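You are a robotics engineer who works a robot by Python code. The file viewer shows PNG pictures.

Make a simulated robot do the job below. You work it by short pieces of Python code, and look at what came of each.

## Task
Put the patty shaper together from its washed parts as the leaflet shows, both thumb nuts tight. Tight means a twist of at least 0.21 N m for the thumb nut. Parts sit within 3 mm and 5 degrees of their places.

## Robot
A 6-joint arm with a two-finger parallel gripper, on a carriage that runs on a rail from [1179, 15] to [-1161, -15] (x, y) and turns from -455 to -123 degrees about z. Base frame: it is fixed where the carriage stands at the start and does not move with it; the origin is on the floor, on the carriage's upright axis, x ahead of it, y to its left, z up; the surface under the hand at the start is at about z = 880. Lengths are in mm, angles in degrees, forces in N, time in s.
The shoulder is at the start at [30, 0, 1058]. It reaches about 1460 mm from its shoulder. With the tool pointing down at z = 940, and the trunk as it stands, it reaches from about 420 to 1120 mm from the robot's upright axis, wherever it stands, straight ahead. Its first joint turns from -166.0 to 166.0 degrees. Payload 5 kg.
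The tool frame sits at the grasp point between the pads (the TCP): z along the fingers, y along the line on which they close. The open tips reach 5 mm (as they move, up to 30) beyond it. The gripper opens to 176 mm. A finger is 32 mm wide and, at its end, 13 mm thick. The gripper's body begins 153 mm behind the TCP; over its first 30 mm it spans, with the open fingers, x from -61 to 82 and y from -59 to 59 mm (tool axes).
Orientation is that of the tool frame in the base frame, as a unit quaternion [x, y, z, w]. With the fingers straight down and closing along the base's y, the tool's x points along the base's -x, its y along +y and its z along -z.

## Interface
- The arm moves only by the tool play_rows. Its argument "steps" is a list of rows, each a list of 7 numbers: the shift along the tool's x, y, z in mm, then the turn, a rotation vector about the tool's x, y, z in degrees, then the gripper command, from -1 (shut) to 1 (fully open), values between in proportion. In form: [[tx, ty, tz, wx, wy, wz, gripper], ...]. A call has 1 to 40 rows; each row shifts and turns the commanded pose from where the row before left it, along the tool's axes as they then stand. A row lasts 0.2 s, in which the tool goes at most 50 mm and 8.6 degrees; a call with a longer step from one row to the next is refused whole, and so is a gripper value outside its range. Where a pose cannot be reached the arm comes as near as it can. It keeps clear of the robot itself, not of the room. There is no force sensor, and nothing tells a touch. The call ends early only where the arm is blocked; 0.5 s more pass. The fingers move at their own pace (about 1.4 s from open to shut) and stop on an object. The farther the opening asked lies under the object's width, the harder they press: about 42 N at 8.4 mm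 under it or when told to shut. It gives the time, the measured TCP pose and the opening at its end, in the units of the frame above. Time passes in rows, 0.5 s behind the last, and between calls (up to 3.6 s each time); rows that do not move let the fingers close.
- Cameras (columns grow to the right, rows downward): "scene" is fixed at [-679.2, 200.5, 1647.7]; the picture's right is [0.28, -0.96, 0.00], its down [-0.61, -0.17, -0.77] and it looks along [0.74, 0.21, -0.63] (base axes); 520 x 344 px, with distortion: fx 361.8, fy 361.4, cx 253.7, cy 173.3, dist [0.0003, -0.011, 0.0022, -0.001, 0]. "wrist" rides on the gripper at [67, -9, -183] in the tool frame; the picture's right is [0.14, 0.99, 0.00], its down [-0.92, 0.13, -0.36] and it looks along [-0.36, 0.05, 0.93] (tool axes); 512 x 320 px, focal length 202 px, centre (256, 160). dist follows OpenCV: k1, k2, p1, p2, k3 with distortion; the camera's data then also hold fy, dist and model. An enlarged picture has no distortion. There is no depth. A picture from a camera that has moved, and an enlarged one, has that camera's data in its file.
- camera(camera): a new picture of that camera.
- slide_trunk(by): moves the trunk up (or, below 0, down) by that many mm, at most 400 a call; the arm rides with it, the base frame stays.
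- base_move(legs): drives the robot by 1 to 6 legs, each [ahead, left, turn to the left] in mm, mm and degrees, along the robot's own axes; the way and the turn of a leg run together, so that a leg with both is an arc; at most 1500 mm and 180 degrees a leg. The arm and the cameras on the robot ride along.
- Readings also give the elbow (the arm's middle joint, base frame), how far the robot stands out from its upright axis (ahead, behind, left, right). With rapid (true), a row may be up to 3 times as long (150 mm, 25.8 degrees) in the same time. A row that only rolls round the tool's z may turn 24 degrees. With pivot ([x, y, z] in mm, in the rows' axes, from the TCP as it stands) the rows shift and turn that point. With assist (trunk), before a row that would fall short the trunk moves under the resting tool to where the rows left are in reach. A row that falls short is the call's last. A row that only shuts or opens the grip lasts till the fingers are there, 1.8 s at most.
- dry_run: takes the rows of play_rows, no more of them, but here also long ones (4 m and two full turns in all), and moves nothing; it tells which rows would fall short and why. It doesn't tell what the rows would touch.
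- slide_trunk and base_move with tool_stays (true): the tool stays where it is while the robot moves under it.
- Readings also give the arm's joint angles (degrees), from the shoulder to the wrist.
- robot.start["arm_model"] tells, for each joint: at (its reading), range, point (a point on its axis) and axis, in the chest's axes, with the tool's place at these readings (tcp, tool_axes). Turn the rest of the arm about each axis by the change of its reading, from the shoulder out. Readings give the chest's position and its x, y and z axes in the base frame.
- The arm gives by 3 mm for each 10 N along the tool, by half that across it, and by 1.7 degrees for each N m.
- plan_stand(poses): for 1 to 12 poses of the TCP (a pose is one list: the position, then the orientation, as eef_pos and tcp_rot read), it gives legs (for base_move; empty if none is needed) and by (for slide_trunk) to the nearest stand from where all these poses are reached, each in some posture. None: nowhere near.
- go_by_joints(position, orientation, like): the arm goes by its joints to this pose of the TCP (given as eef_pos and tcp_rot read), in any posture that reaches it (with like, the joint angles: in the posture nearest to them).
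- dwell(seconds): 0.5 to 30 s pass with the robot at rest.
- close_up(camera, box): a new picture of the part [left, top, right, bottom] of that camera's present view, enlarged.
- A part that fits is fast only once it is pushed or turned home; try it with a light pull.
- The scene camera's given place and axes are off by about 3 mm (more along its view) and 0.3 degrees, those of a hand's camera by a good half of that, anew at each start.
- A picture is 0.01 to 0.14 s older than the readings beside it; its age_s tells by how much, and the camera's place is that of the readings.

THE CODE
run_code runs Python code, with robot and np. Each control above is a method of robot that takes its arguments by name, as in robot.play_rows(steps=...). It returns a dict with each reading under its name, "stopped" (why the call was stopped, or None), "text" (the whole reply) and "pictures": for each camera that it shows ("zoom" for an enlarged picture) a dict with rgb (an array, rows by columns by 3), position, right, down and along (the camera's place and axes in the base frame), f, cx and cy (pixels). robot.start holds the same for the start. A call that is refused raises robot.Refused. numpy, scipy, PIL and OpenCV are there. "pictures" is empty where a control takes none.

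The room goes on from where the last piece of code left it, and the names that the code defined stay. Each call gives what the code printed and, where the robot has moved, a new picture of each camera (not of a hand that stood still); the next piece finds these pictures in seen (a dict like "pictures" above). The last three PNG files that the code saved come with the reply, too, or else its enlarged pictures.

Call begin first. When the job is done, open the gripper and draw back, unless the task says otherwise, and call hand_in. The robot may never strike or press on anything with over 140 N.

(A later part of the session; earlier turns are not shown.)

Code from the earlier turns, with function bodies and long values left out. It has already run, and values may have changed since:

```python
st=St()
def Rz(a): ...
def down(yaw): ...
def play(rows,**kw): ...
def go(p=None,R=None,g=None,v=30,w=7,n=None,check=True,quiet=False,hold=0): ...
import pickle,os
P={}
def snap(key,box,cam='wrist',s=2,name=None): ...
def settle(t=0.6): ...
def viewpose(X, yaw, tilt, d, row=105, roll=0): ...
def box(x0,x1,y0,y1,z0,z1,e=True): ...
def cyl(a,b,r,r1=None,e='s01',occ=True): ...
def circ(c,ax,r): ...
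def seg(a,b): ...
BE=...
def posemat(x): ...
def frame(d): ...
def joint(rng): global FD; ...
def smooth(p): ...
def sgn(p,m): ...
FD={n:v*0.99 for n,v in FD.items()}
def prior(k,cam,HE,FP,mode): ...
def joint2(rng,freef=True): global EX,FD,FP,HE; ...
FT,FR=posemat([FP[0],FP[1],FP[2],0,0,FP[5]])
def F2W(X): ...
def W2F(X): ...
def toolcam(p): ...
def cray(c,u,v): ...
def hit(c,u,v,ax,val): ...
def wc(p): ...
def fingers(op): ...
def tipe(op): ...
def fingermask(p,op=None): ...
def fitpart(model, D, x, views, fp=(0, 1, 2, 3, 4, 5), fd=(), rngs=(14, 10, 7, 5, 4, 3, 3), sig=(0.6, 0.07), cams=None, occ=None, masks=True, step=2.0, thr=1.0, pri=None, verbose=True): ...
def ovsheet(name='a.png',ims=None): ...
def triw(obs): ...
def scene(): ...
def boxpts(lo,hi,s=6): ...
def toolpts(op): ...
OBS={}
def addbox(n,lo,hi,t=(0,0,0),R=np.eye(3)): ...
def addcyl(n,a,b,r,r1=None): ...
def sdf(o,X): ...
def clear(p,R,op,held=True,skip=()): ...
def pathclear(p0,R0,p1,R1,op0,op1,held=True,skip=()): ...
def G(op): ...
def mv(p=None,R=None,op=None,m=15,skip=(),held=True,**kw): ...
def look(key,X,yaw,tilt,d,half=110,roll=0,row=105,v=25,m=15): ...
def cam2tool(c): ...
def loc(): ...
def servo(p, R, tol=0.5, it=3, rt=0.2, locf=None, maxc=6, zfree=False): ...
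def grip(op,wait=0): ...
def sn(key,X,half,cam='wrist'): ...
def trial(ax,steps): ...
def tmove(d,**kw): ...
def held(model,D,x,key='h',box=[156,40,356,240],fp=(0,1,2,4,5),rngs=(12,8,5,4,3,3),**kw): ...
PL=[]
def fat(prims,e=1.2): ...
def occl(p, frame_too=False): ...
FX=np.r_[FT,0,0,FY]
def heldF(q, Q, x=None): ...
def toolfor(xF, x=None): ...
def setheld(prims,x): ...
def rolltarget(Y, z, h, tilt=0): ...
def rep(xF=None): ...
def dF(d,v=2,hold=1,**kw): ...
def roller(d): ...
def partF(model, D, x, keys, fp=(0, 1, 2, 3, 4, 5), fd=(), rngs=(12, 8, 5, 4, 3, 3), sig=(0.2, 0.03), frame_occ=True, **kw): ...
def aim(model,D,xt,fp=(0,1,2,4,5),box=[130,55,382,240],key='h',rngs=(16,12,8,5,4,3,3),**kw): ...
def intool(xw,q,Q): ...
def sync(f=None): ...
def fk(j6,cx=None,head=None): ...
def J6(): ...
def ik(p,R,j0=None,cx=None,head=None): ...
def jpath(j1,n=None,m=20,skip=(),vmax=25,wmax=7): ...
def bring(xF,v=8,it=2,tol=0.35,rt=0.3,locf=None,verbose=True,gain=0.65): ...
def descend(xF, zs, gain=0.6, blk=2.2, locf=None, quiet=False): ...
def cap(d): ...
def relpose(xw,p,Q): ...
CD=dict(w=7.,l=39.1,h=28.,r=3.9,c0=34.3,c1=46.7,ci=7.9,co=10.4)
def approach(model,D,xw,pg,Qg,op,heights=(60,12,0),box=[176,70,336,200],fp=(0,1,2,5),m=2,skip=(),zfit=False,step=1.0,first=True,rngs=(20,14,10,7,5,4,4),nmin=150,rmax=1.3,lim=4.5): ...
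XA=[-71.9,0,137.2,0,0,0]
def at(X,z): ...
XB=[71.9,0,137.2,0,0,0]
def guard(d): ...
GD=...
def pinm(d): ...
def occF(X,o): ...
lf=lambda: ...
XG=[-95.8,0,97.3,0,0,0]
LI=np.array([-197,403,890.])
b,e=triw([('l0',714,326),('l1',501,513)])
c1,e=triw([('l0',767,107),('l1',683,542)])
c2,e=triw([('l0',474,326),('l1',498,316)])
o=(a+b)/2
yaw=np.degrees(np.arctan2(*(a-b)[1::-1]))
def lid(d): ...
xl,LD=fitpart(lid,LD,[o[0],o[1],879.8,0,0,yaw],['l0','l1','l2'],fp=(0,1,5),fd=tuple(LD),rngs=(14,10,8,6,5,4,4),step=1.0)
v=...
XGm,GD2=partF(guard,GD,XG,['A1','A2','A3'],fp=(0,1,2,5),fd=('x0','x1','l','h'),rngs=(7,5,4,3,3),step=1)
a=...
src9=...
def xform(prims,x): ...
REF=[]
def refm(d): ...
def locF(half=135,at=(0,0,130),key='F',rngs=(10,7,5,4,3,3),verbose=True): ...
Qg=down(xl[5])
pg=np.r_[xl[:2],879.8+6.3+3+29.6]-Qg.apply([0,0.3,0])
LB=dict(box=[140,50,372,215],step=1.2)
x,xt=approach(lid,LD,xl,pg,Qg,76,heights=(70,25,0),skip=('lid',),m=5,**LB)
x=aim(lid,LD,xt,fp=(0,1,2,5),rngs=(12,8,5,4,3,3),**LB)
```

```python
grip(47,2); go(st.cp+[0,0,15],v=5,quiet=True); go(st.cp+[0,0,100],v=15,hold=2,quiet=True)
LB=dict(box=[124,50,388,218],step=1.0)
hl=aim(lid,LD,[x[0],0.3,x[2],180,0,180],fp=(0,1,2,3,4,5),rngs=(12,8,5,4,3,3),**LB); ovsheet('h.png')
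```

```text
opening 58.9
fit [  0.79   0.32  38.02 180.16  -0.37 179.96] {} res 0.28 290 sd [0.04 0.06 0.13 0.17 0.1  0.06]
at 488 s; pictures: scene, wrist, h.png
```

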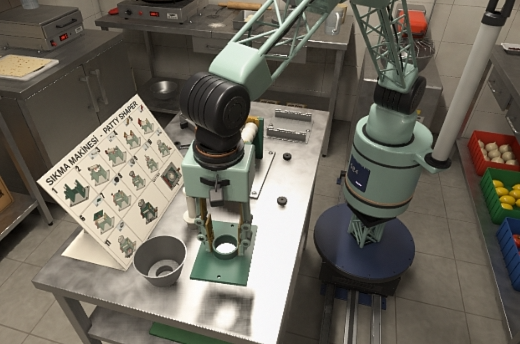

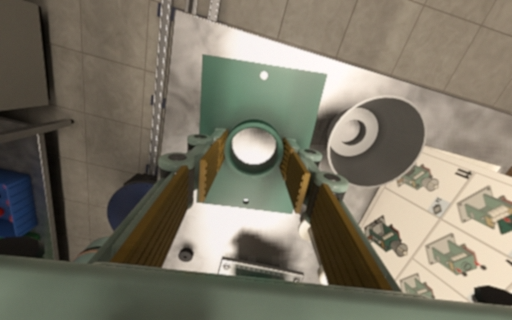

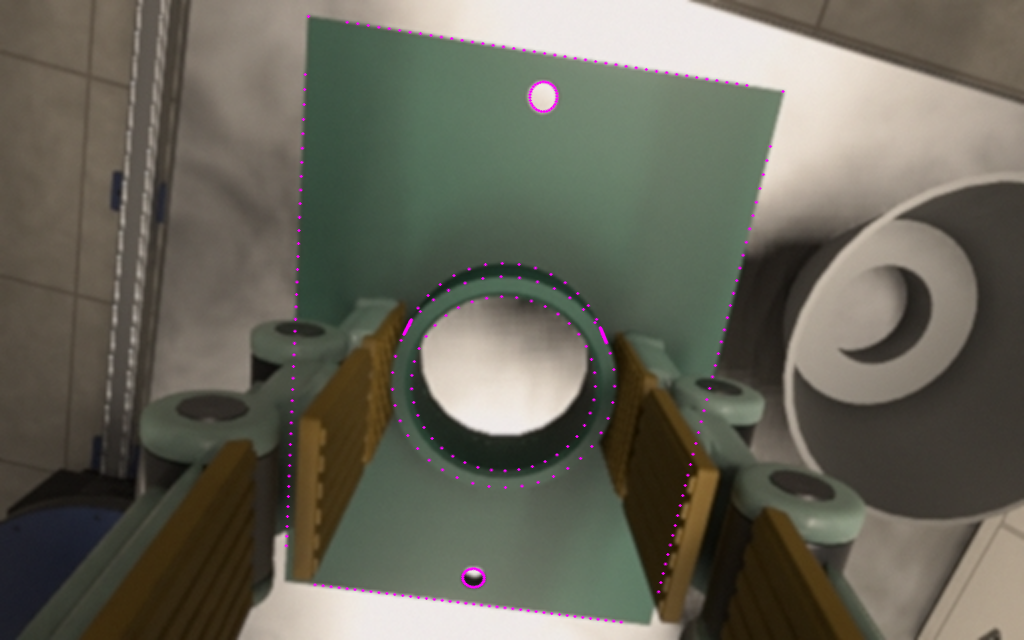

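```python
setheld(lid(LD),hl); del OBS['lid']; sync()
XL=[0,0,165.9,0,0,0]
p,Q=toolfor(at(XL,222)); mv([st.cp[0],st.cp[1],p[2]],quiet=True); mv(p,Q,hold=2,quiet=True,v=20); settle()
lf=lambda:locF(at=(-60,0,160),half=125,verbose=False)
sync(lf); print(heldF(st.q,st.Q)[0],st.res)
hl2=aim(lid,LD,hl,fp=(0,1,2,3,4,5),rngs=(4,3,3),**LB); setheld(lid(LD),(hl+hl2)/2)
bring(at(XL,192),it=3,locf=lf); ovsheet()
snap('b',[222,48,308,102])
sn('s',F2W([0,0,180]),44,'scene')
```

```text
[  2.68   0.27 219.03] (0.25519532121969657, 93)
fit [  0.87   0.33  37.92 180.06  -0.3  179.98] {} res 0.29 286 sd [0.04 0.05 0.13 0.18 0.1  0.06]
part at [ -0.09   1.88 192.69] rot err [-0.08  0.07 -0.16] [ 0.19 89.  ]
part at [ -0.01   1.14 192.75] rot err [-0.1   0.05 -0.06] [ 0.29 94.  ]
part at [ -0.81  -0.21 192.47] rot err [-0.05 -0.   -0.1 ] [ 0.18 91.  ]
part at [ -0.8   -0.08 192.02] rot err [-0.05  0.   -0.11] [ 0.2 91. ]
at 498 s; pictures: scene, wrist, a.png, b.png, s.png
```

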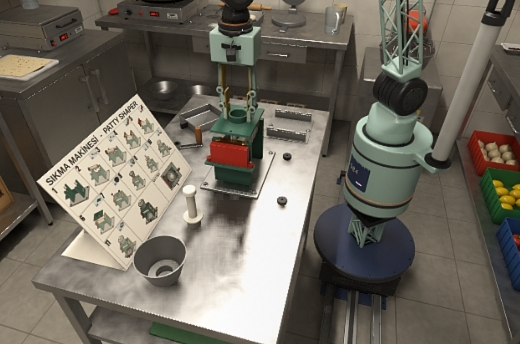

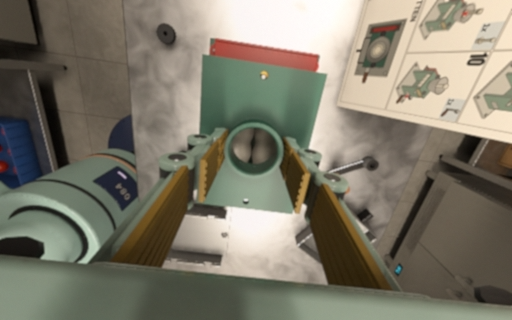

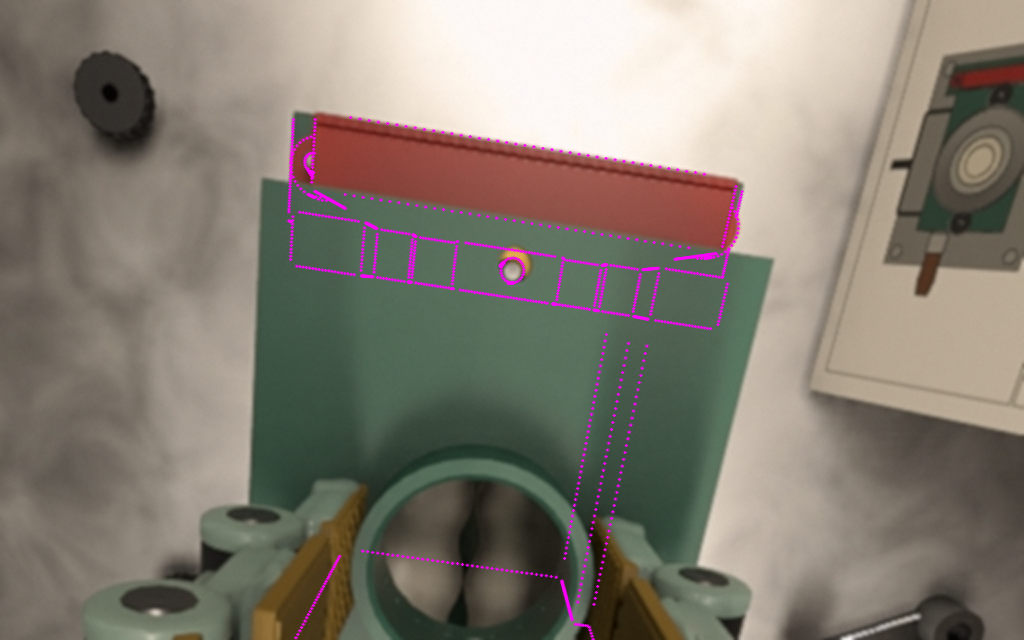

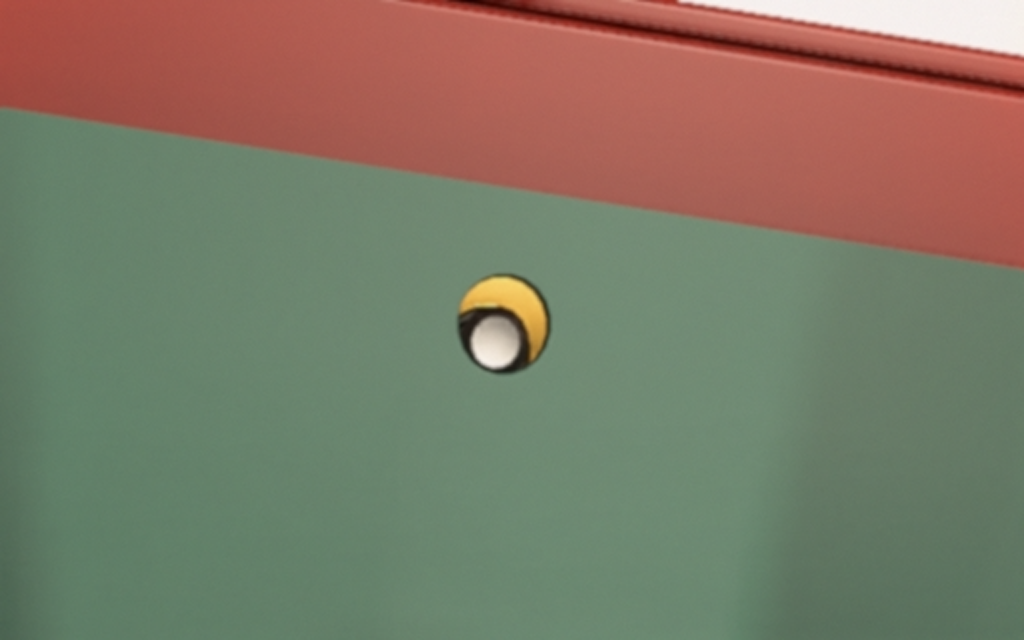

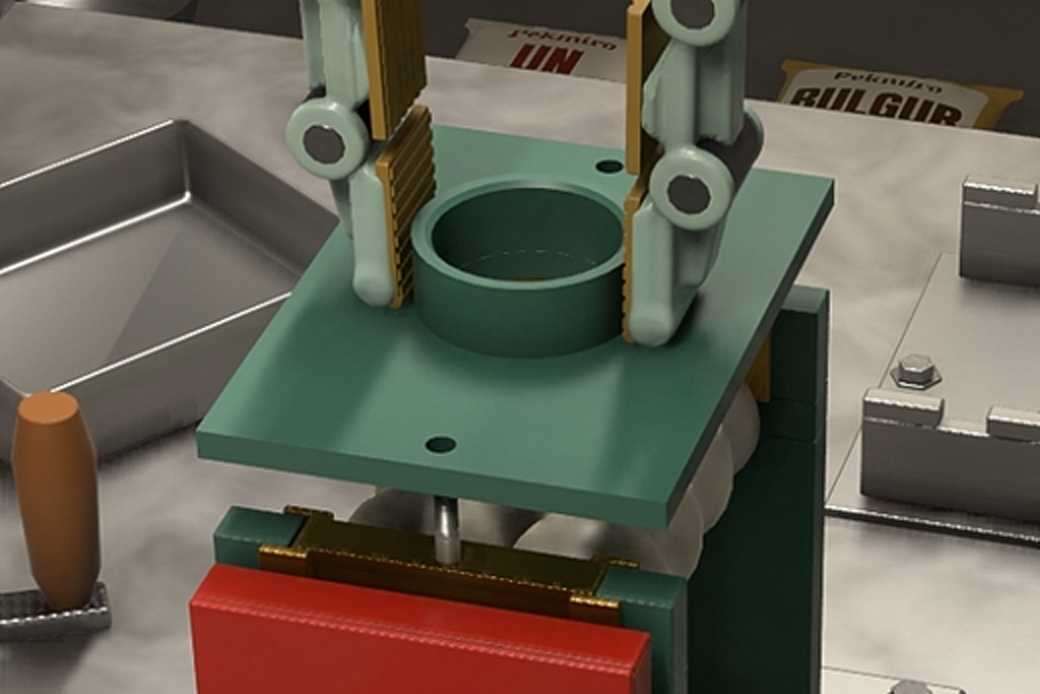

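```python
ok=descend(XL,[189,187,185,182.5],locf=lf,blk=1.8)
snap('b',[222,48,308,102])
sn('s',F2W([0,0,180]),44,'scene')
print(aim(lid,LD,hl,fp=(0,1,2,3,4,5),rngs=(4,3,3),**LB))
```

```text
want 189 part at [ -0.62   0.37 187.23] rot err [-0.1   0.25 -0.12] [ 0.17 87.  ]
want 187 part at [ -0.22  -0.84 185.92] rot err [-0.02 -0.04 -0.04] [ 0.17 91.  ]
want 185 part at [  0.41   0.84 183.12] rot err [-0.15  0.15 -0.17] [ 0.21 90.  ]
want 182.5 part at [ -0.39  -0.65 181.  ] rot err [-0.1   0.04 -0.18] [ 0.23 89.  ]
fit [  0.9    0.36  37.78 180.1   -0.16 179.92] {} res 0.35 293 sd [0.04 0.06 0.13 0.18 0.1  0.07]
[  0.9    0.36  37.78 180.1   -0.16 179.92]
at 501 s; pictures: scene, wrist, b.png, s.png, h.png
```

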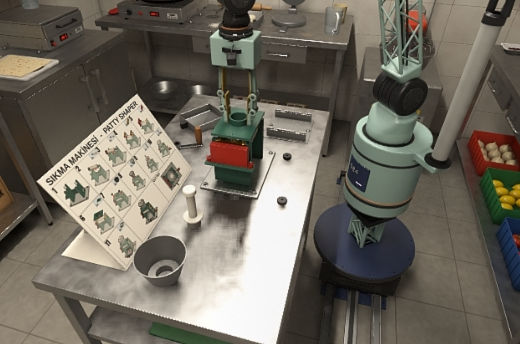

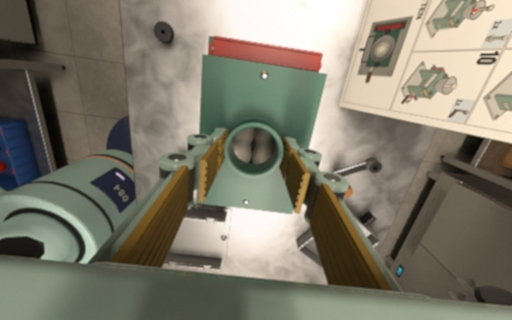

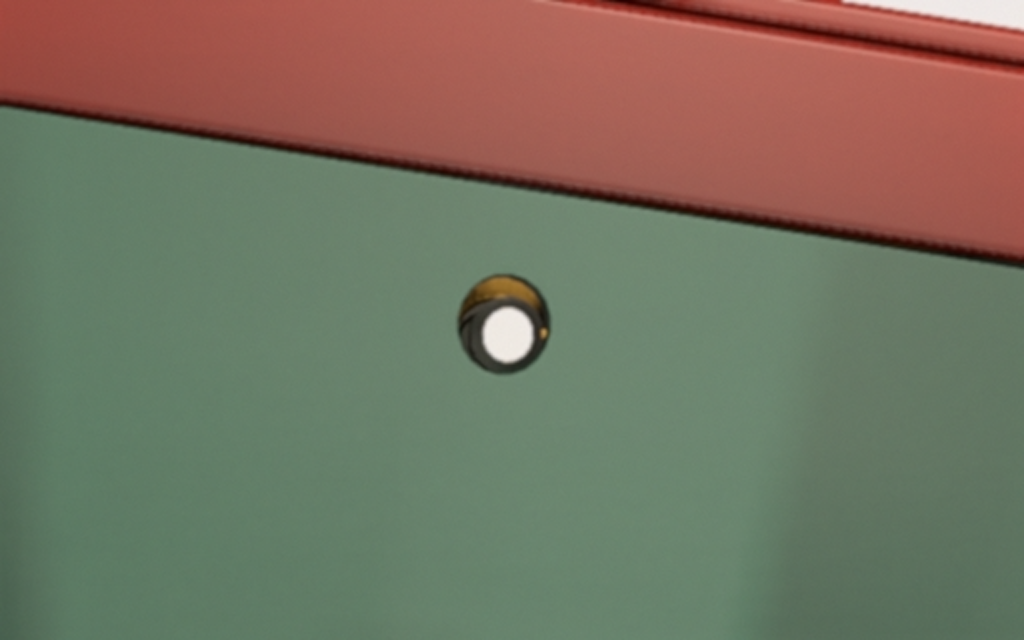

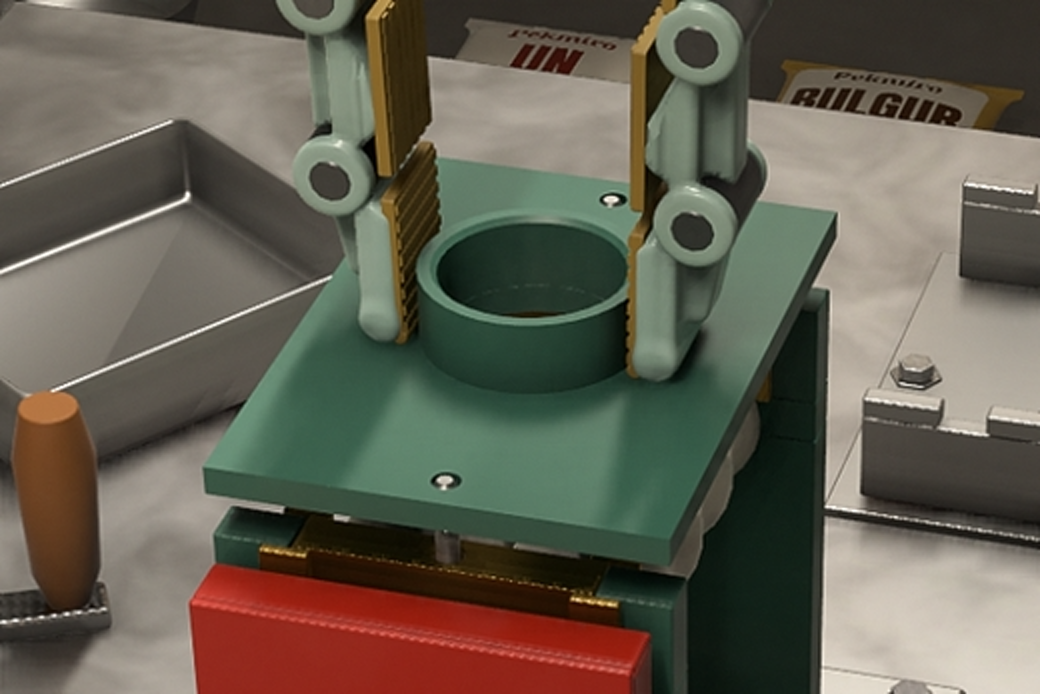

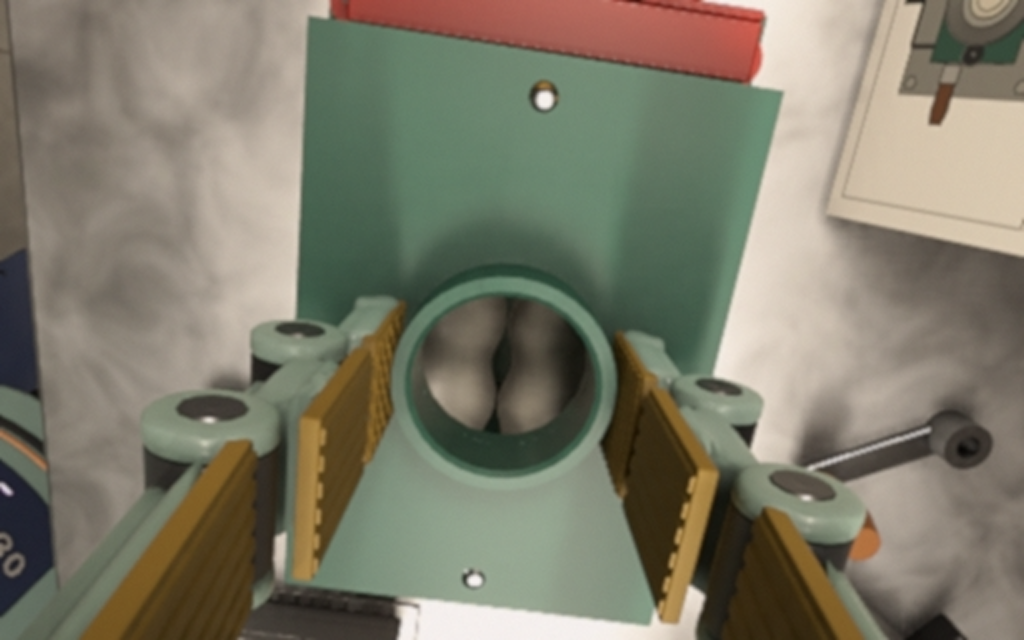

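```python
ok=descend(XL,[176,171,167,165],locf=lf,blk=2.0,gain=0.5)
if ok:
    grip(74,1); st.hp=None; st.held=None
    dF([0,0,35],v=8); dF([0,0,50],v=20); PL.append((lid(LD),XL))
    addbox('lidP',(-82,-60,165),(82,60,172.3),FT,FR); addcyl('lidC',F2W([0,0,172]),F2W([0,0,191.3]),29.5)
    mv(op=176,hold=4,quiet=True); sync()
    for k,v in (('A1',(0,20,300)),('A2',(90,28,300)),('A3',(180,28,300))):
        p,R=viewpose(F2W([0,0,160]),*v); mv(p,R,hold=2,quiet=True); settle(); sync(); locF(key=k,at=(0,0,140),half=135)
    a=PL.pop(); XLm,LD2=partF(lid,LD,XL,['A1','A2','A3'],fp=(0,1,2,5),fd=('t','h','a','b'),rngs=(7,5,4,3,3),step=1); PL.append(a); ovsheet()
```

```text
want 176 part at [ -0.51   0.41 176.34] rot err [-0.08  0.06 -0.22] [ 0.26 91.  ]
want 171 part at [  1.15  -0.44 170.79] rot err [-0.05  0.3  -0.12] [  0.42 165.  ]
want 167 part at [ -0.39   0.71 167.38] rot err [-0.11 -0.03 -0.15] [  0.52 126.  ]
want 165 part at [  0.19   0.71 167.29] rot err [ 0.03  0.18 -0.06] [  0.34 147.  ]
BLOCKED
at 505 s; pictures: scene, wrist, 994_zoom.png, 997_zoom.png, 1000_zoom.png
```

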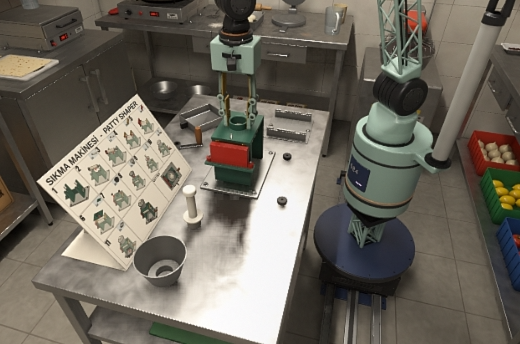

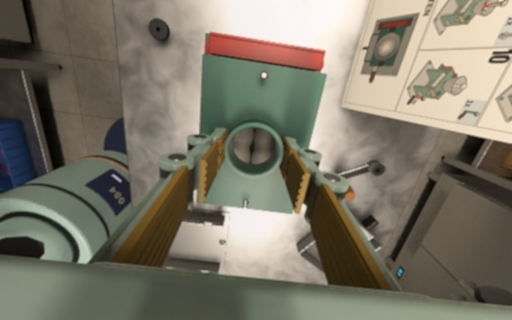

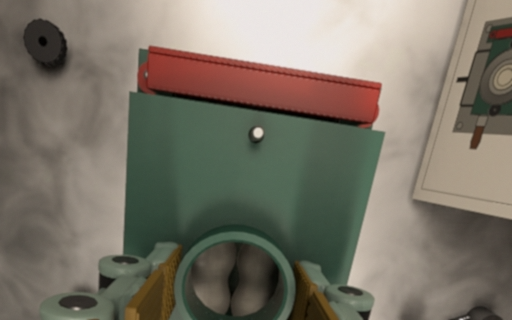

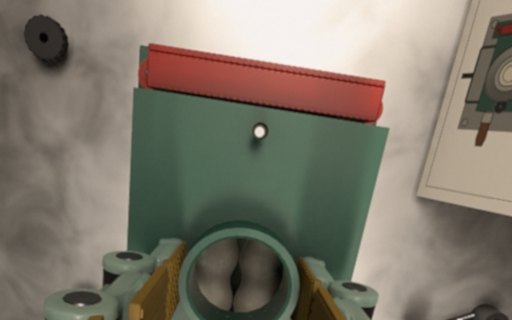

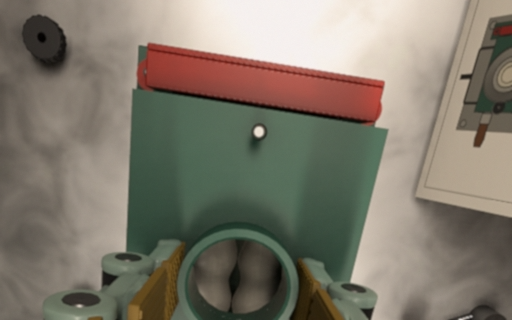

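```python
dF([0,-0.4,1]); grip(74,1); st.hp=None; st.held=None
dF([0,0,35],v=8); dF([0,0,50],v=20); PL.append((lid(LD),XL))
addbox('lidP',(-82,-60,165),(82,60,172.3),FT,FR); addcyl('lidC',F2W([0,0,172]),F2W([0,0,191.3]),29.5)
mv(op=176,hold=4,quiet=True); sync()
for k,v in (('A1',(0,20,310)),('A2',(90,35,310)),('A3',(180,30,310))):
    p,R=viewpose(F2W([0,0,160]),*v); mv(p,R,hold=2,quiet=True); settle(); sync(); locF(key=k,at=(0,0,140),half=135)
a=PL.pop(); XLm,LD2=partF(lid,LD,XL,['A1','A2','A3'],fp=(0,1,2,5),fd=('t','h','a','b'),rngs=(7,5,4,3,3),step=1); PL.append(a); ovsheet()
sn('s',F2W([0,0,160]),44,'scene')
```

```text
opening 74.6
 locF dv [-0.08 -0.25  0.08 -0.02 -0.08 -0.07] sd [0.16 0.2  0.33] res [  0.56 231.  ]
 locF dv [-0.09 -0.6  -0.77 -0.01 -0.03  0.02] sd [0.17 0.21 0.19] res [  0.55 435.  ]
 locF dv [-0.01  0.59  0.04  0.1   0.06  0.01] sd [0.23 0.19 0.21] res [  0.43 153.  ]
fit [ -0.91  -0.63 166.08   0.     0.    -0.06] {'t': 7.6, 'h': 26.5, 'a': 82.0, 'b': 59.8} res 0.4 1024 sd [0.13 0.13 0.25 0.04]
at 520 s; pictures: scene, wrist, a.png, s.png
```

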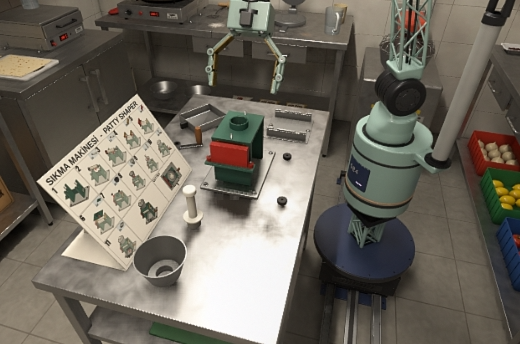

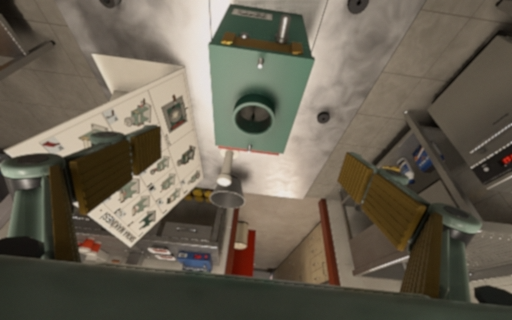

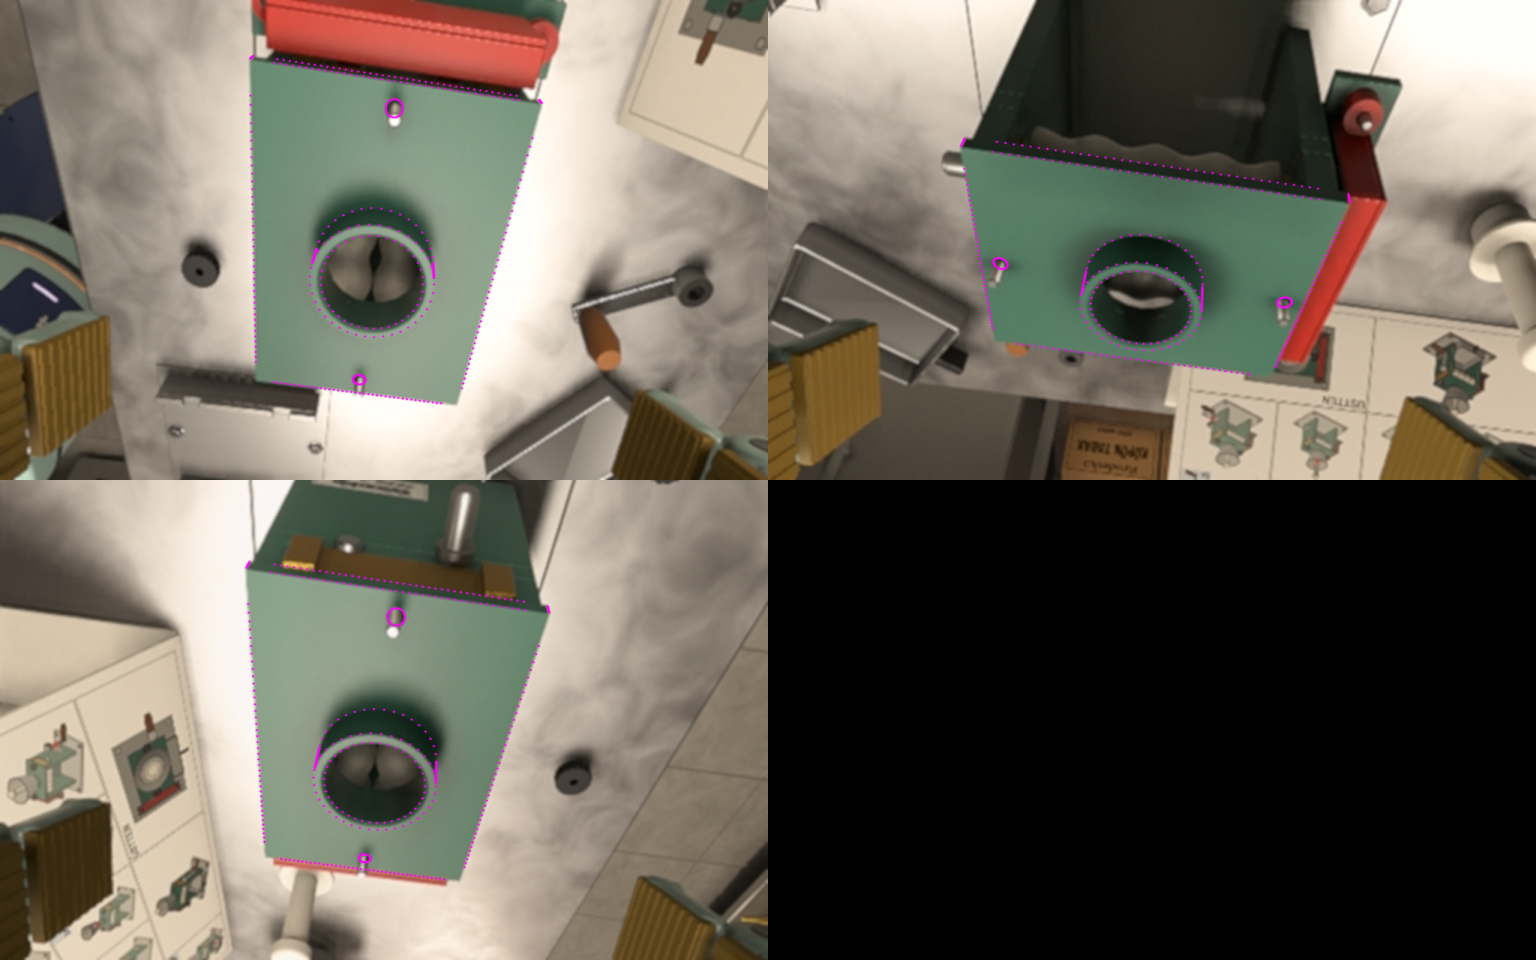

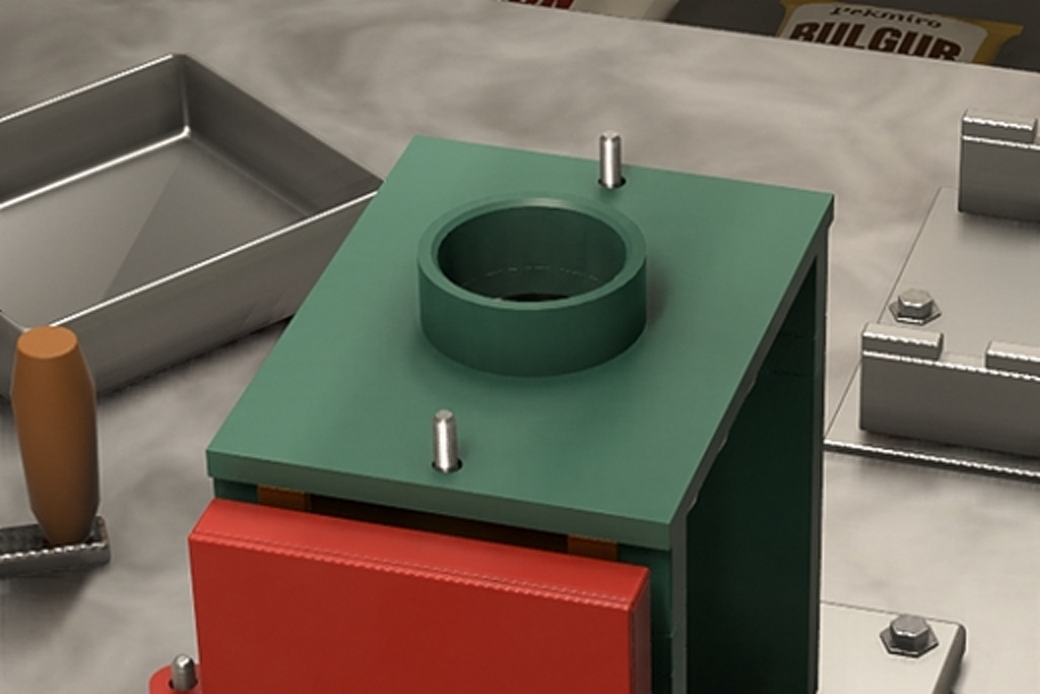

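```python
PL.pop(); LD2.update(Ri=24.3,R=29.4); REF[:]=xform(guard(GD2),XGm)+xform(lid(LD2),XLm)
OBS.pop('lidP'); addbox('lidP',(-83,-61,165),(82,60,173.8),FT,FR); addcyl('lidC',F2W([-0.9,-0.6,172]),F2W([-0.9,-0.6,192.6]),29.5)
FD['zst']=186.4
mv([230,380,1150],down(120),quiet=True); sync()
N1=np.array([118,340,890.]); N2=np.array([339,370,890.])
look('n20',N2,100,0,330,half=43)
look('n10',N1,100,0,300,half=43)
look('n11',N1,60,28,300,half=43)
```

```text
t 525.5 p [ 329.8  400.8 1033.9] err [ 0.7  -0.65 -1.28] rerr [-0.41, 0.05, 0.14] open 176.0 J [0.9, 7.7, 0.0, 131.6, 0.4, 41.0, 27.5] stop None
t 528.6 p [ 108.   371.8 1004.6] err [ 0.86 -2.64 -0.74] rerr [-0.34, 0.13, 0.23] open 176.0 J [-17.2, 20.0, 0.0, 117.2, 0.5, 43.0, 45.6] stop None
t 531.2 p [ 104.9  322.8 1009. ] err [ 2.25 -0.04  0.35] rerr [-0.53, 0.16, 0.12] open 176.0 J [-36.2, 22.0, 0.0, 119.3, -34.4, 51.9, 129.6] stop None
at 531 s; pictures: scene, wrist, n20.png, n10.png, n11.png
```

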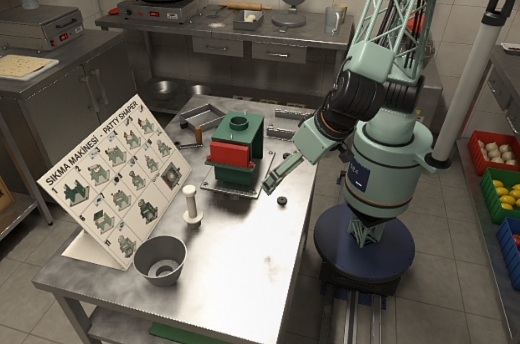

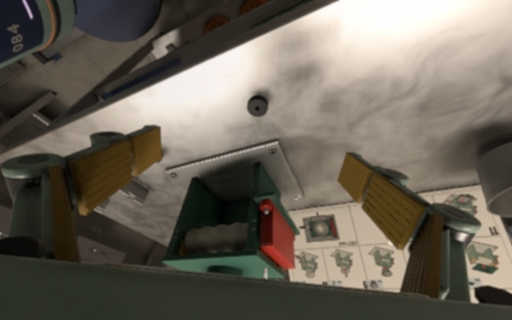

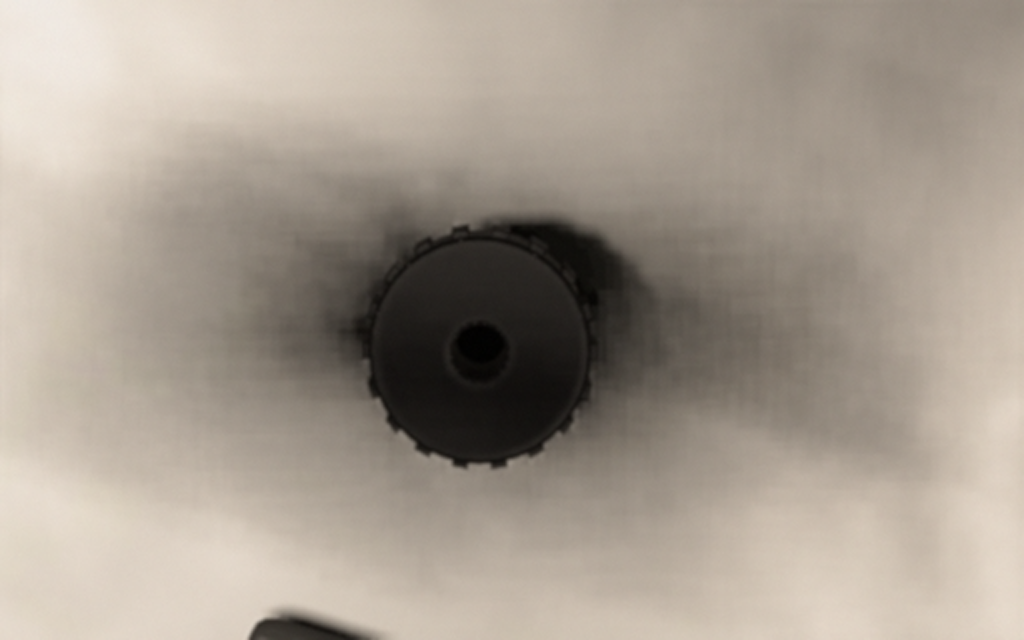

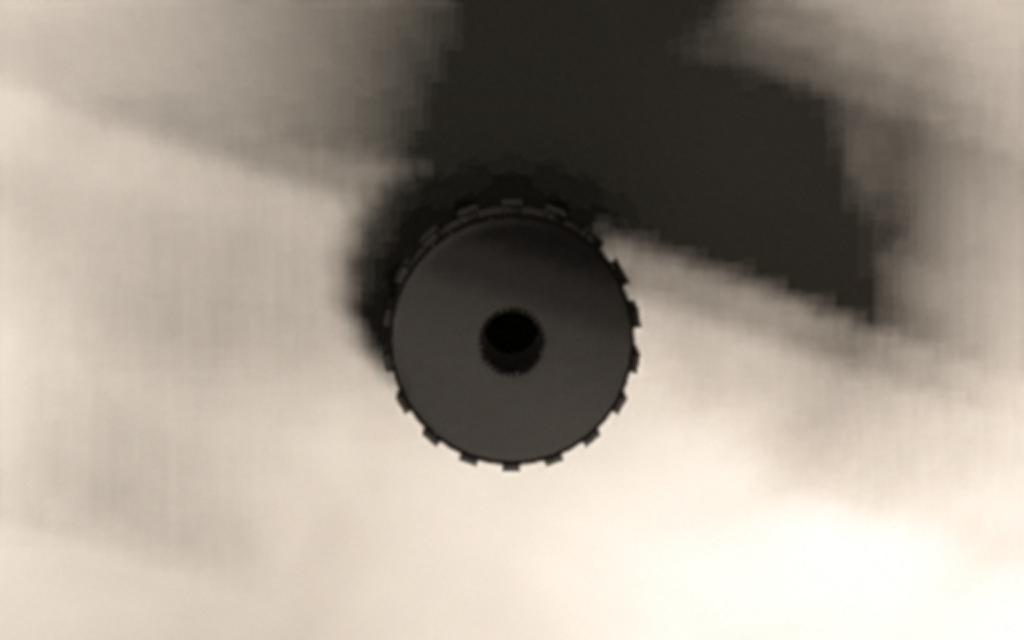

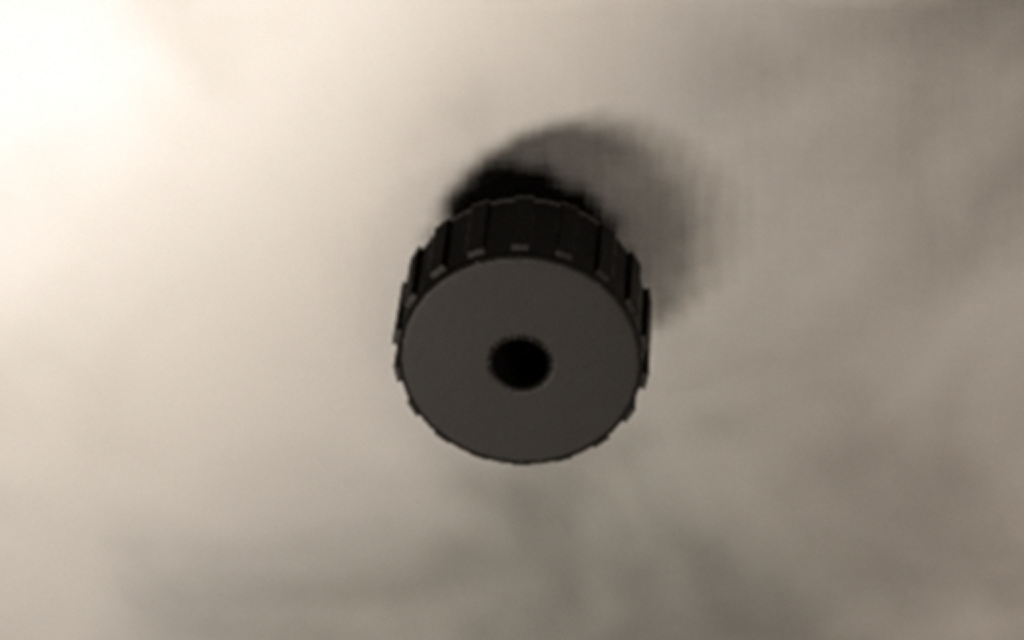

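```python
a,e=triw([('n10',512,341),('n11',520,363)]); print(a,e)
def nut(d):
    g=type('G',(),d)
    return [cyl((0,0,g.z0),(0,0,g.h-0.8),g.R+0.3,e=''),circ((0,0,g.h),(0,0,1),g.R),circ((0,0,g.h),(0,0,1),g.r),cyl((0,0,0),(0,0,g.z0),g.rb,e='')]
ND=dict(h=a[2]-879.8,R=14.3,r=3.7,z0=5.,rb=8.)
xn1,ND=fitpart(nut,ND,[a[0],a[1],879.8,0,0,0],['n10','n11'],fp=(0,1),fd=('h','R','r'),rngs=(10,8,6,5,4,4),step=0.5); o=st.ov
g=hit(wc(P['n20']),480,351,2,879.8+ND['h'])
xn2,_=fitpart(nut,ND,[g[0],g[1],879.8,0,0,0],['n20'],fp=(0,1),rngs=(10,8,6,5,4,4),step=0.5)
mv([30,340,1050],down(80),quiet=True); sync()
look('n12',N1,0,55,330,half=43,row=125)
```

```text
[114.46 340.64 900.93] [0.16, 0.16]
fit [114.59 340.71 879.8    0.     0.     0.  ] {'h': 21.3, 'R': 14.1, 'r': 3.7} res 0.93 153 sd [0.47 0.67]
fit [339.35 373.49 879.8    0.     0.     0.  ] {} res 0.8 76 sd [0.62 0.62]
t 536.7 p [  3.2 339.1 975.6] err [-1.03 -0.89  3.2 ] rerr [0.26, 0.23, 0.0] open 176.0 J [-32.1, 52.3, 0.0, 75.4, -16.2, 104.8, 164.7] stop None
at 537 s; pictures: scene, wrist, n12.png
```

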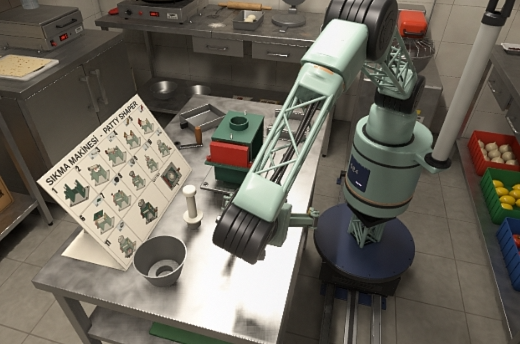

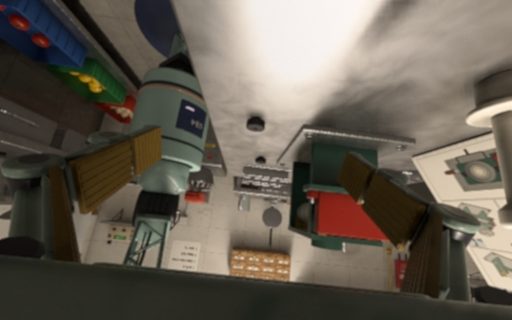

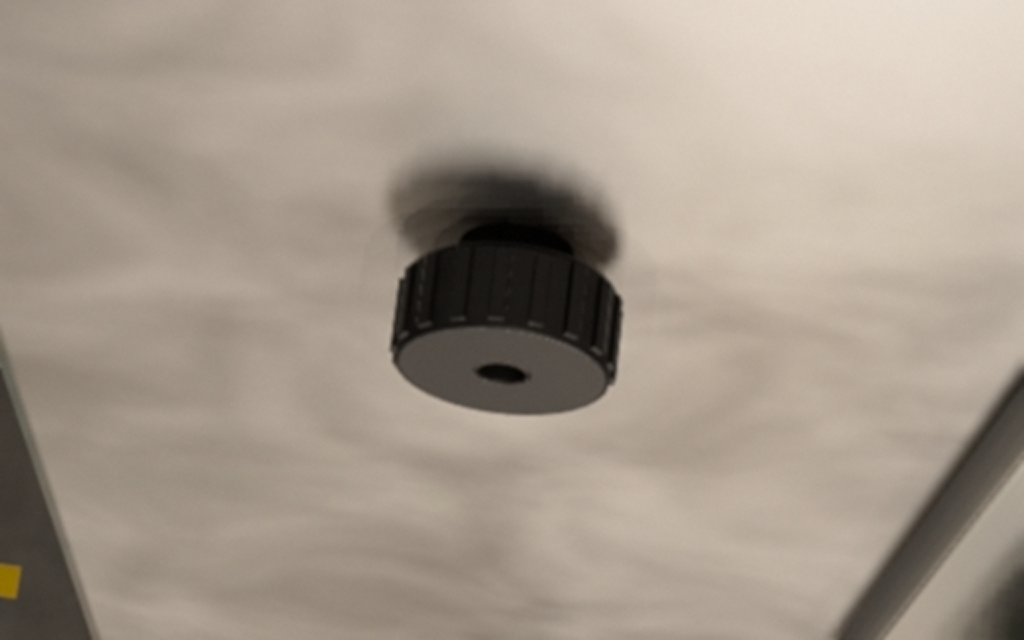

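```python
def nutf(d):
    g=type('G',(),d)
    return [cyl((0,0,g.z0),(0,0,g.h-0.8),g.Ro,e='0s'),circ((0,0,g.h),(0,0,1),g.R),circ((0,0,g.h),(0,0,1),g.r),cyl((0,0,0),(0,0,g.z0),g.rb,e='0')]
ND.update(Ro=14.8,z0=7,rb=7.5,h=20.5)
xn1,ND=fitpart(nutf,ND,xn1,['n10','n11','n12'],fp=(0,1),fd=('h','R','r','z0','rb','Ro'),rngs=(14,10,8,6,5,4,4),step=0.5); ovsheet()
g=hit(wc(P['n20']),480,351,2,879.8+ND['h'])
xn2,_=fitpart(nut,ND,[g[0],g[1],879.8,0,0,0],['n20'],fp=(0,1),rngs=(10,8,6,5,4,4),step=0.5)
mv([30,340,1060],down(80),quiet=True); sync()
```

```text
fit [114.23 341.38 879.8    0.     0.     0.  ] {'h': 20.1, 'R': 14.1, 'r': 3.5, 'z0': 8.8, 'rb': 7.7, 'Ro': 15.0} res 0.55 421 sd [0.4  0.37]
fit [339.22 373.85 879.8    0.     0.     0.  ] {} res 1.32 78 sd [0.62 0.63]
at 540 s; pictures: scene, wrist, a.png
```

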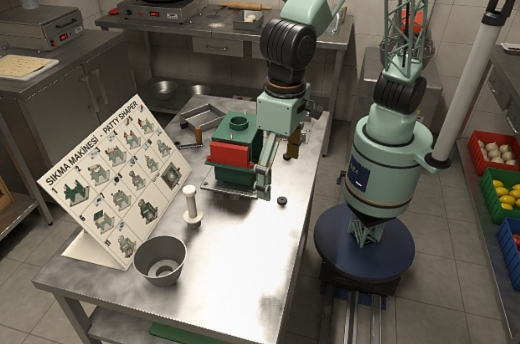

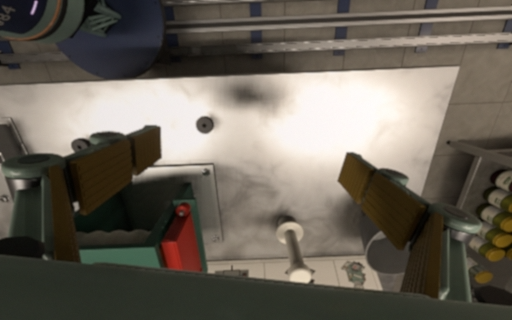

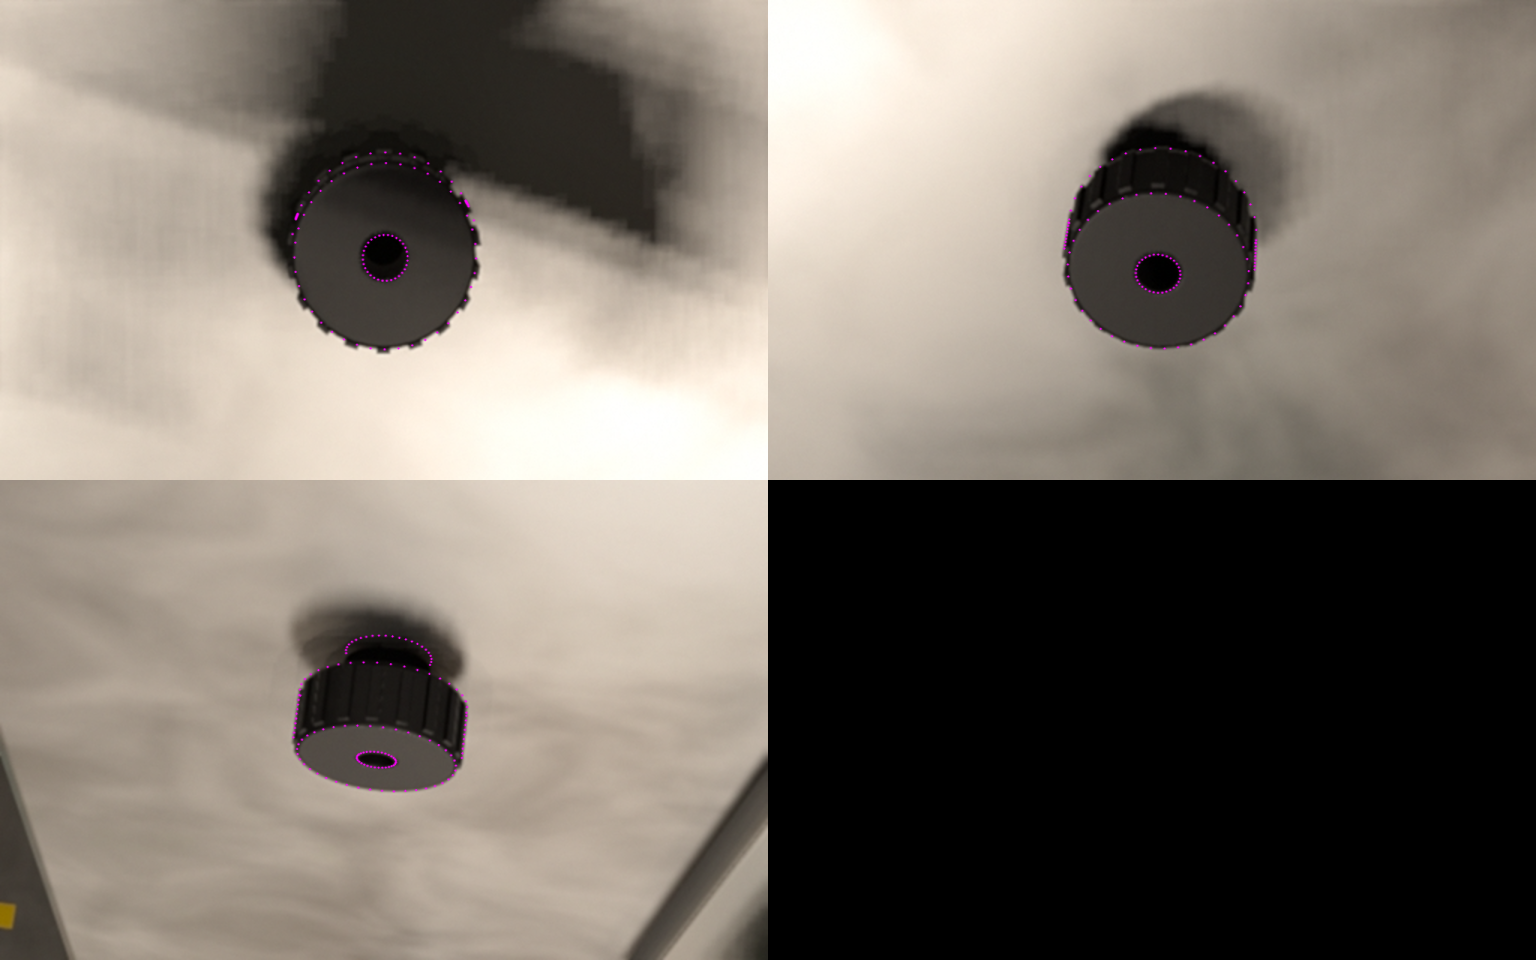

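```python
ND.update(h=20.,R=14.1,r=3.55,z0=8.,rb=7.7,Ro=15.)
Qg=down(60); pg=np.r_[xn1[:2],879.8+36.6]-Qg.apply([0,0.3,0])
mv(pg+[0,0,120],Qg,op=46,hold=3,quiet=True); sync()
NB=dict(box=[213,108,299,162],step=0.5)
x,xt=approach(nut,ND,xn1,pg,Qg,46,heights=(50,18,0),skip=('nut1',),m=4,fp=(0,1),nmin=40,rmax=1.6,box=[203,90,309,160],step=0.5)
def nutin(z=None,verbose=True):
    x0=np.array([0,0.3,36.6 if z is None else z,180,0,0.])
    return aim(nut,ND,x0,fp=(0,1),rngs=(24,16,10,7,5,4,4),verbose=verbose,**NB)
q,Q=loc(); z0=q[2]-879.8; x1=nutin(z0); o1=st.ov[0]
def roll(deg,dz=0,rate=20,hold=0):
    # +deg: clockwise seen from above (about the tool's own z)
    n=int(np.ceil(abs(deg)/rate)); rows=[[0,0,float(dz/n),0,0,float(deg/n),st.g]]*n+[[0,0,0,0,0,0,st.g]]*hold
    play(rows); st.cp=st.cp+st.cR.apply([0,0,dz]); st.cR=st.cR*Rz(deg)
print(pathclear(st.cp,st.cR,st.cp,st.cR*Rz(-179),46,46,skip=('nut1',))[:3]); print(J6())
roll(-180,hold=2); x2=nutin(z0); print(J6(),loc()[0]-q); print('axis',(x1+x2)[:3]/2)
ovsheet(ims=[o1,st.ov[0]])
```

```text
h 50 part off [-0.79 -0.12 -1.14] rot [-0.25 -0.04 -0.27] [ 0.88 80.  ] vs expected [-0.82 -0.25  0.  ]
h 18 part off [ 0.16  0.38 -0.5 ] rot [ 0.44 -0.08  0.24] [ 1.41 75.  ] vs expected [-0.31  0.45  0.  ]
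h 0 part off [ 0.31  0.11 -0.1 ] rot [-0.4  -0.13  0.21] [ 1.47 65.  ] vs expected [-0.19  0.1   0.  ]
fit [  0.21   0.33  36.5  180.     0.     0.  ] {} res 0.9 64 sd [0.03 0.04]
[('table', 5.087951634025444), ('lidP', 17.703661015078616), ('frame52', 25.213060537115727)]
[-19.6  24.9 124.    0.   31.5  88.2]
fit [  0.31   1.75  36.5  180.     0.     0.  ] {} res 1.09 53 sd [0.05 0.05]
[-19.7  24.9 123.9  -0.4  31.4 -91.2] [-1.49  0.94  0.66]
axis [ 0.26  1.04 36.5 ]
at 548 s; pictures: scene, wrist, h.png, a.png
```

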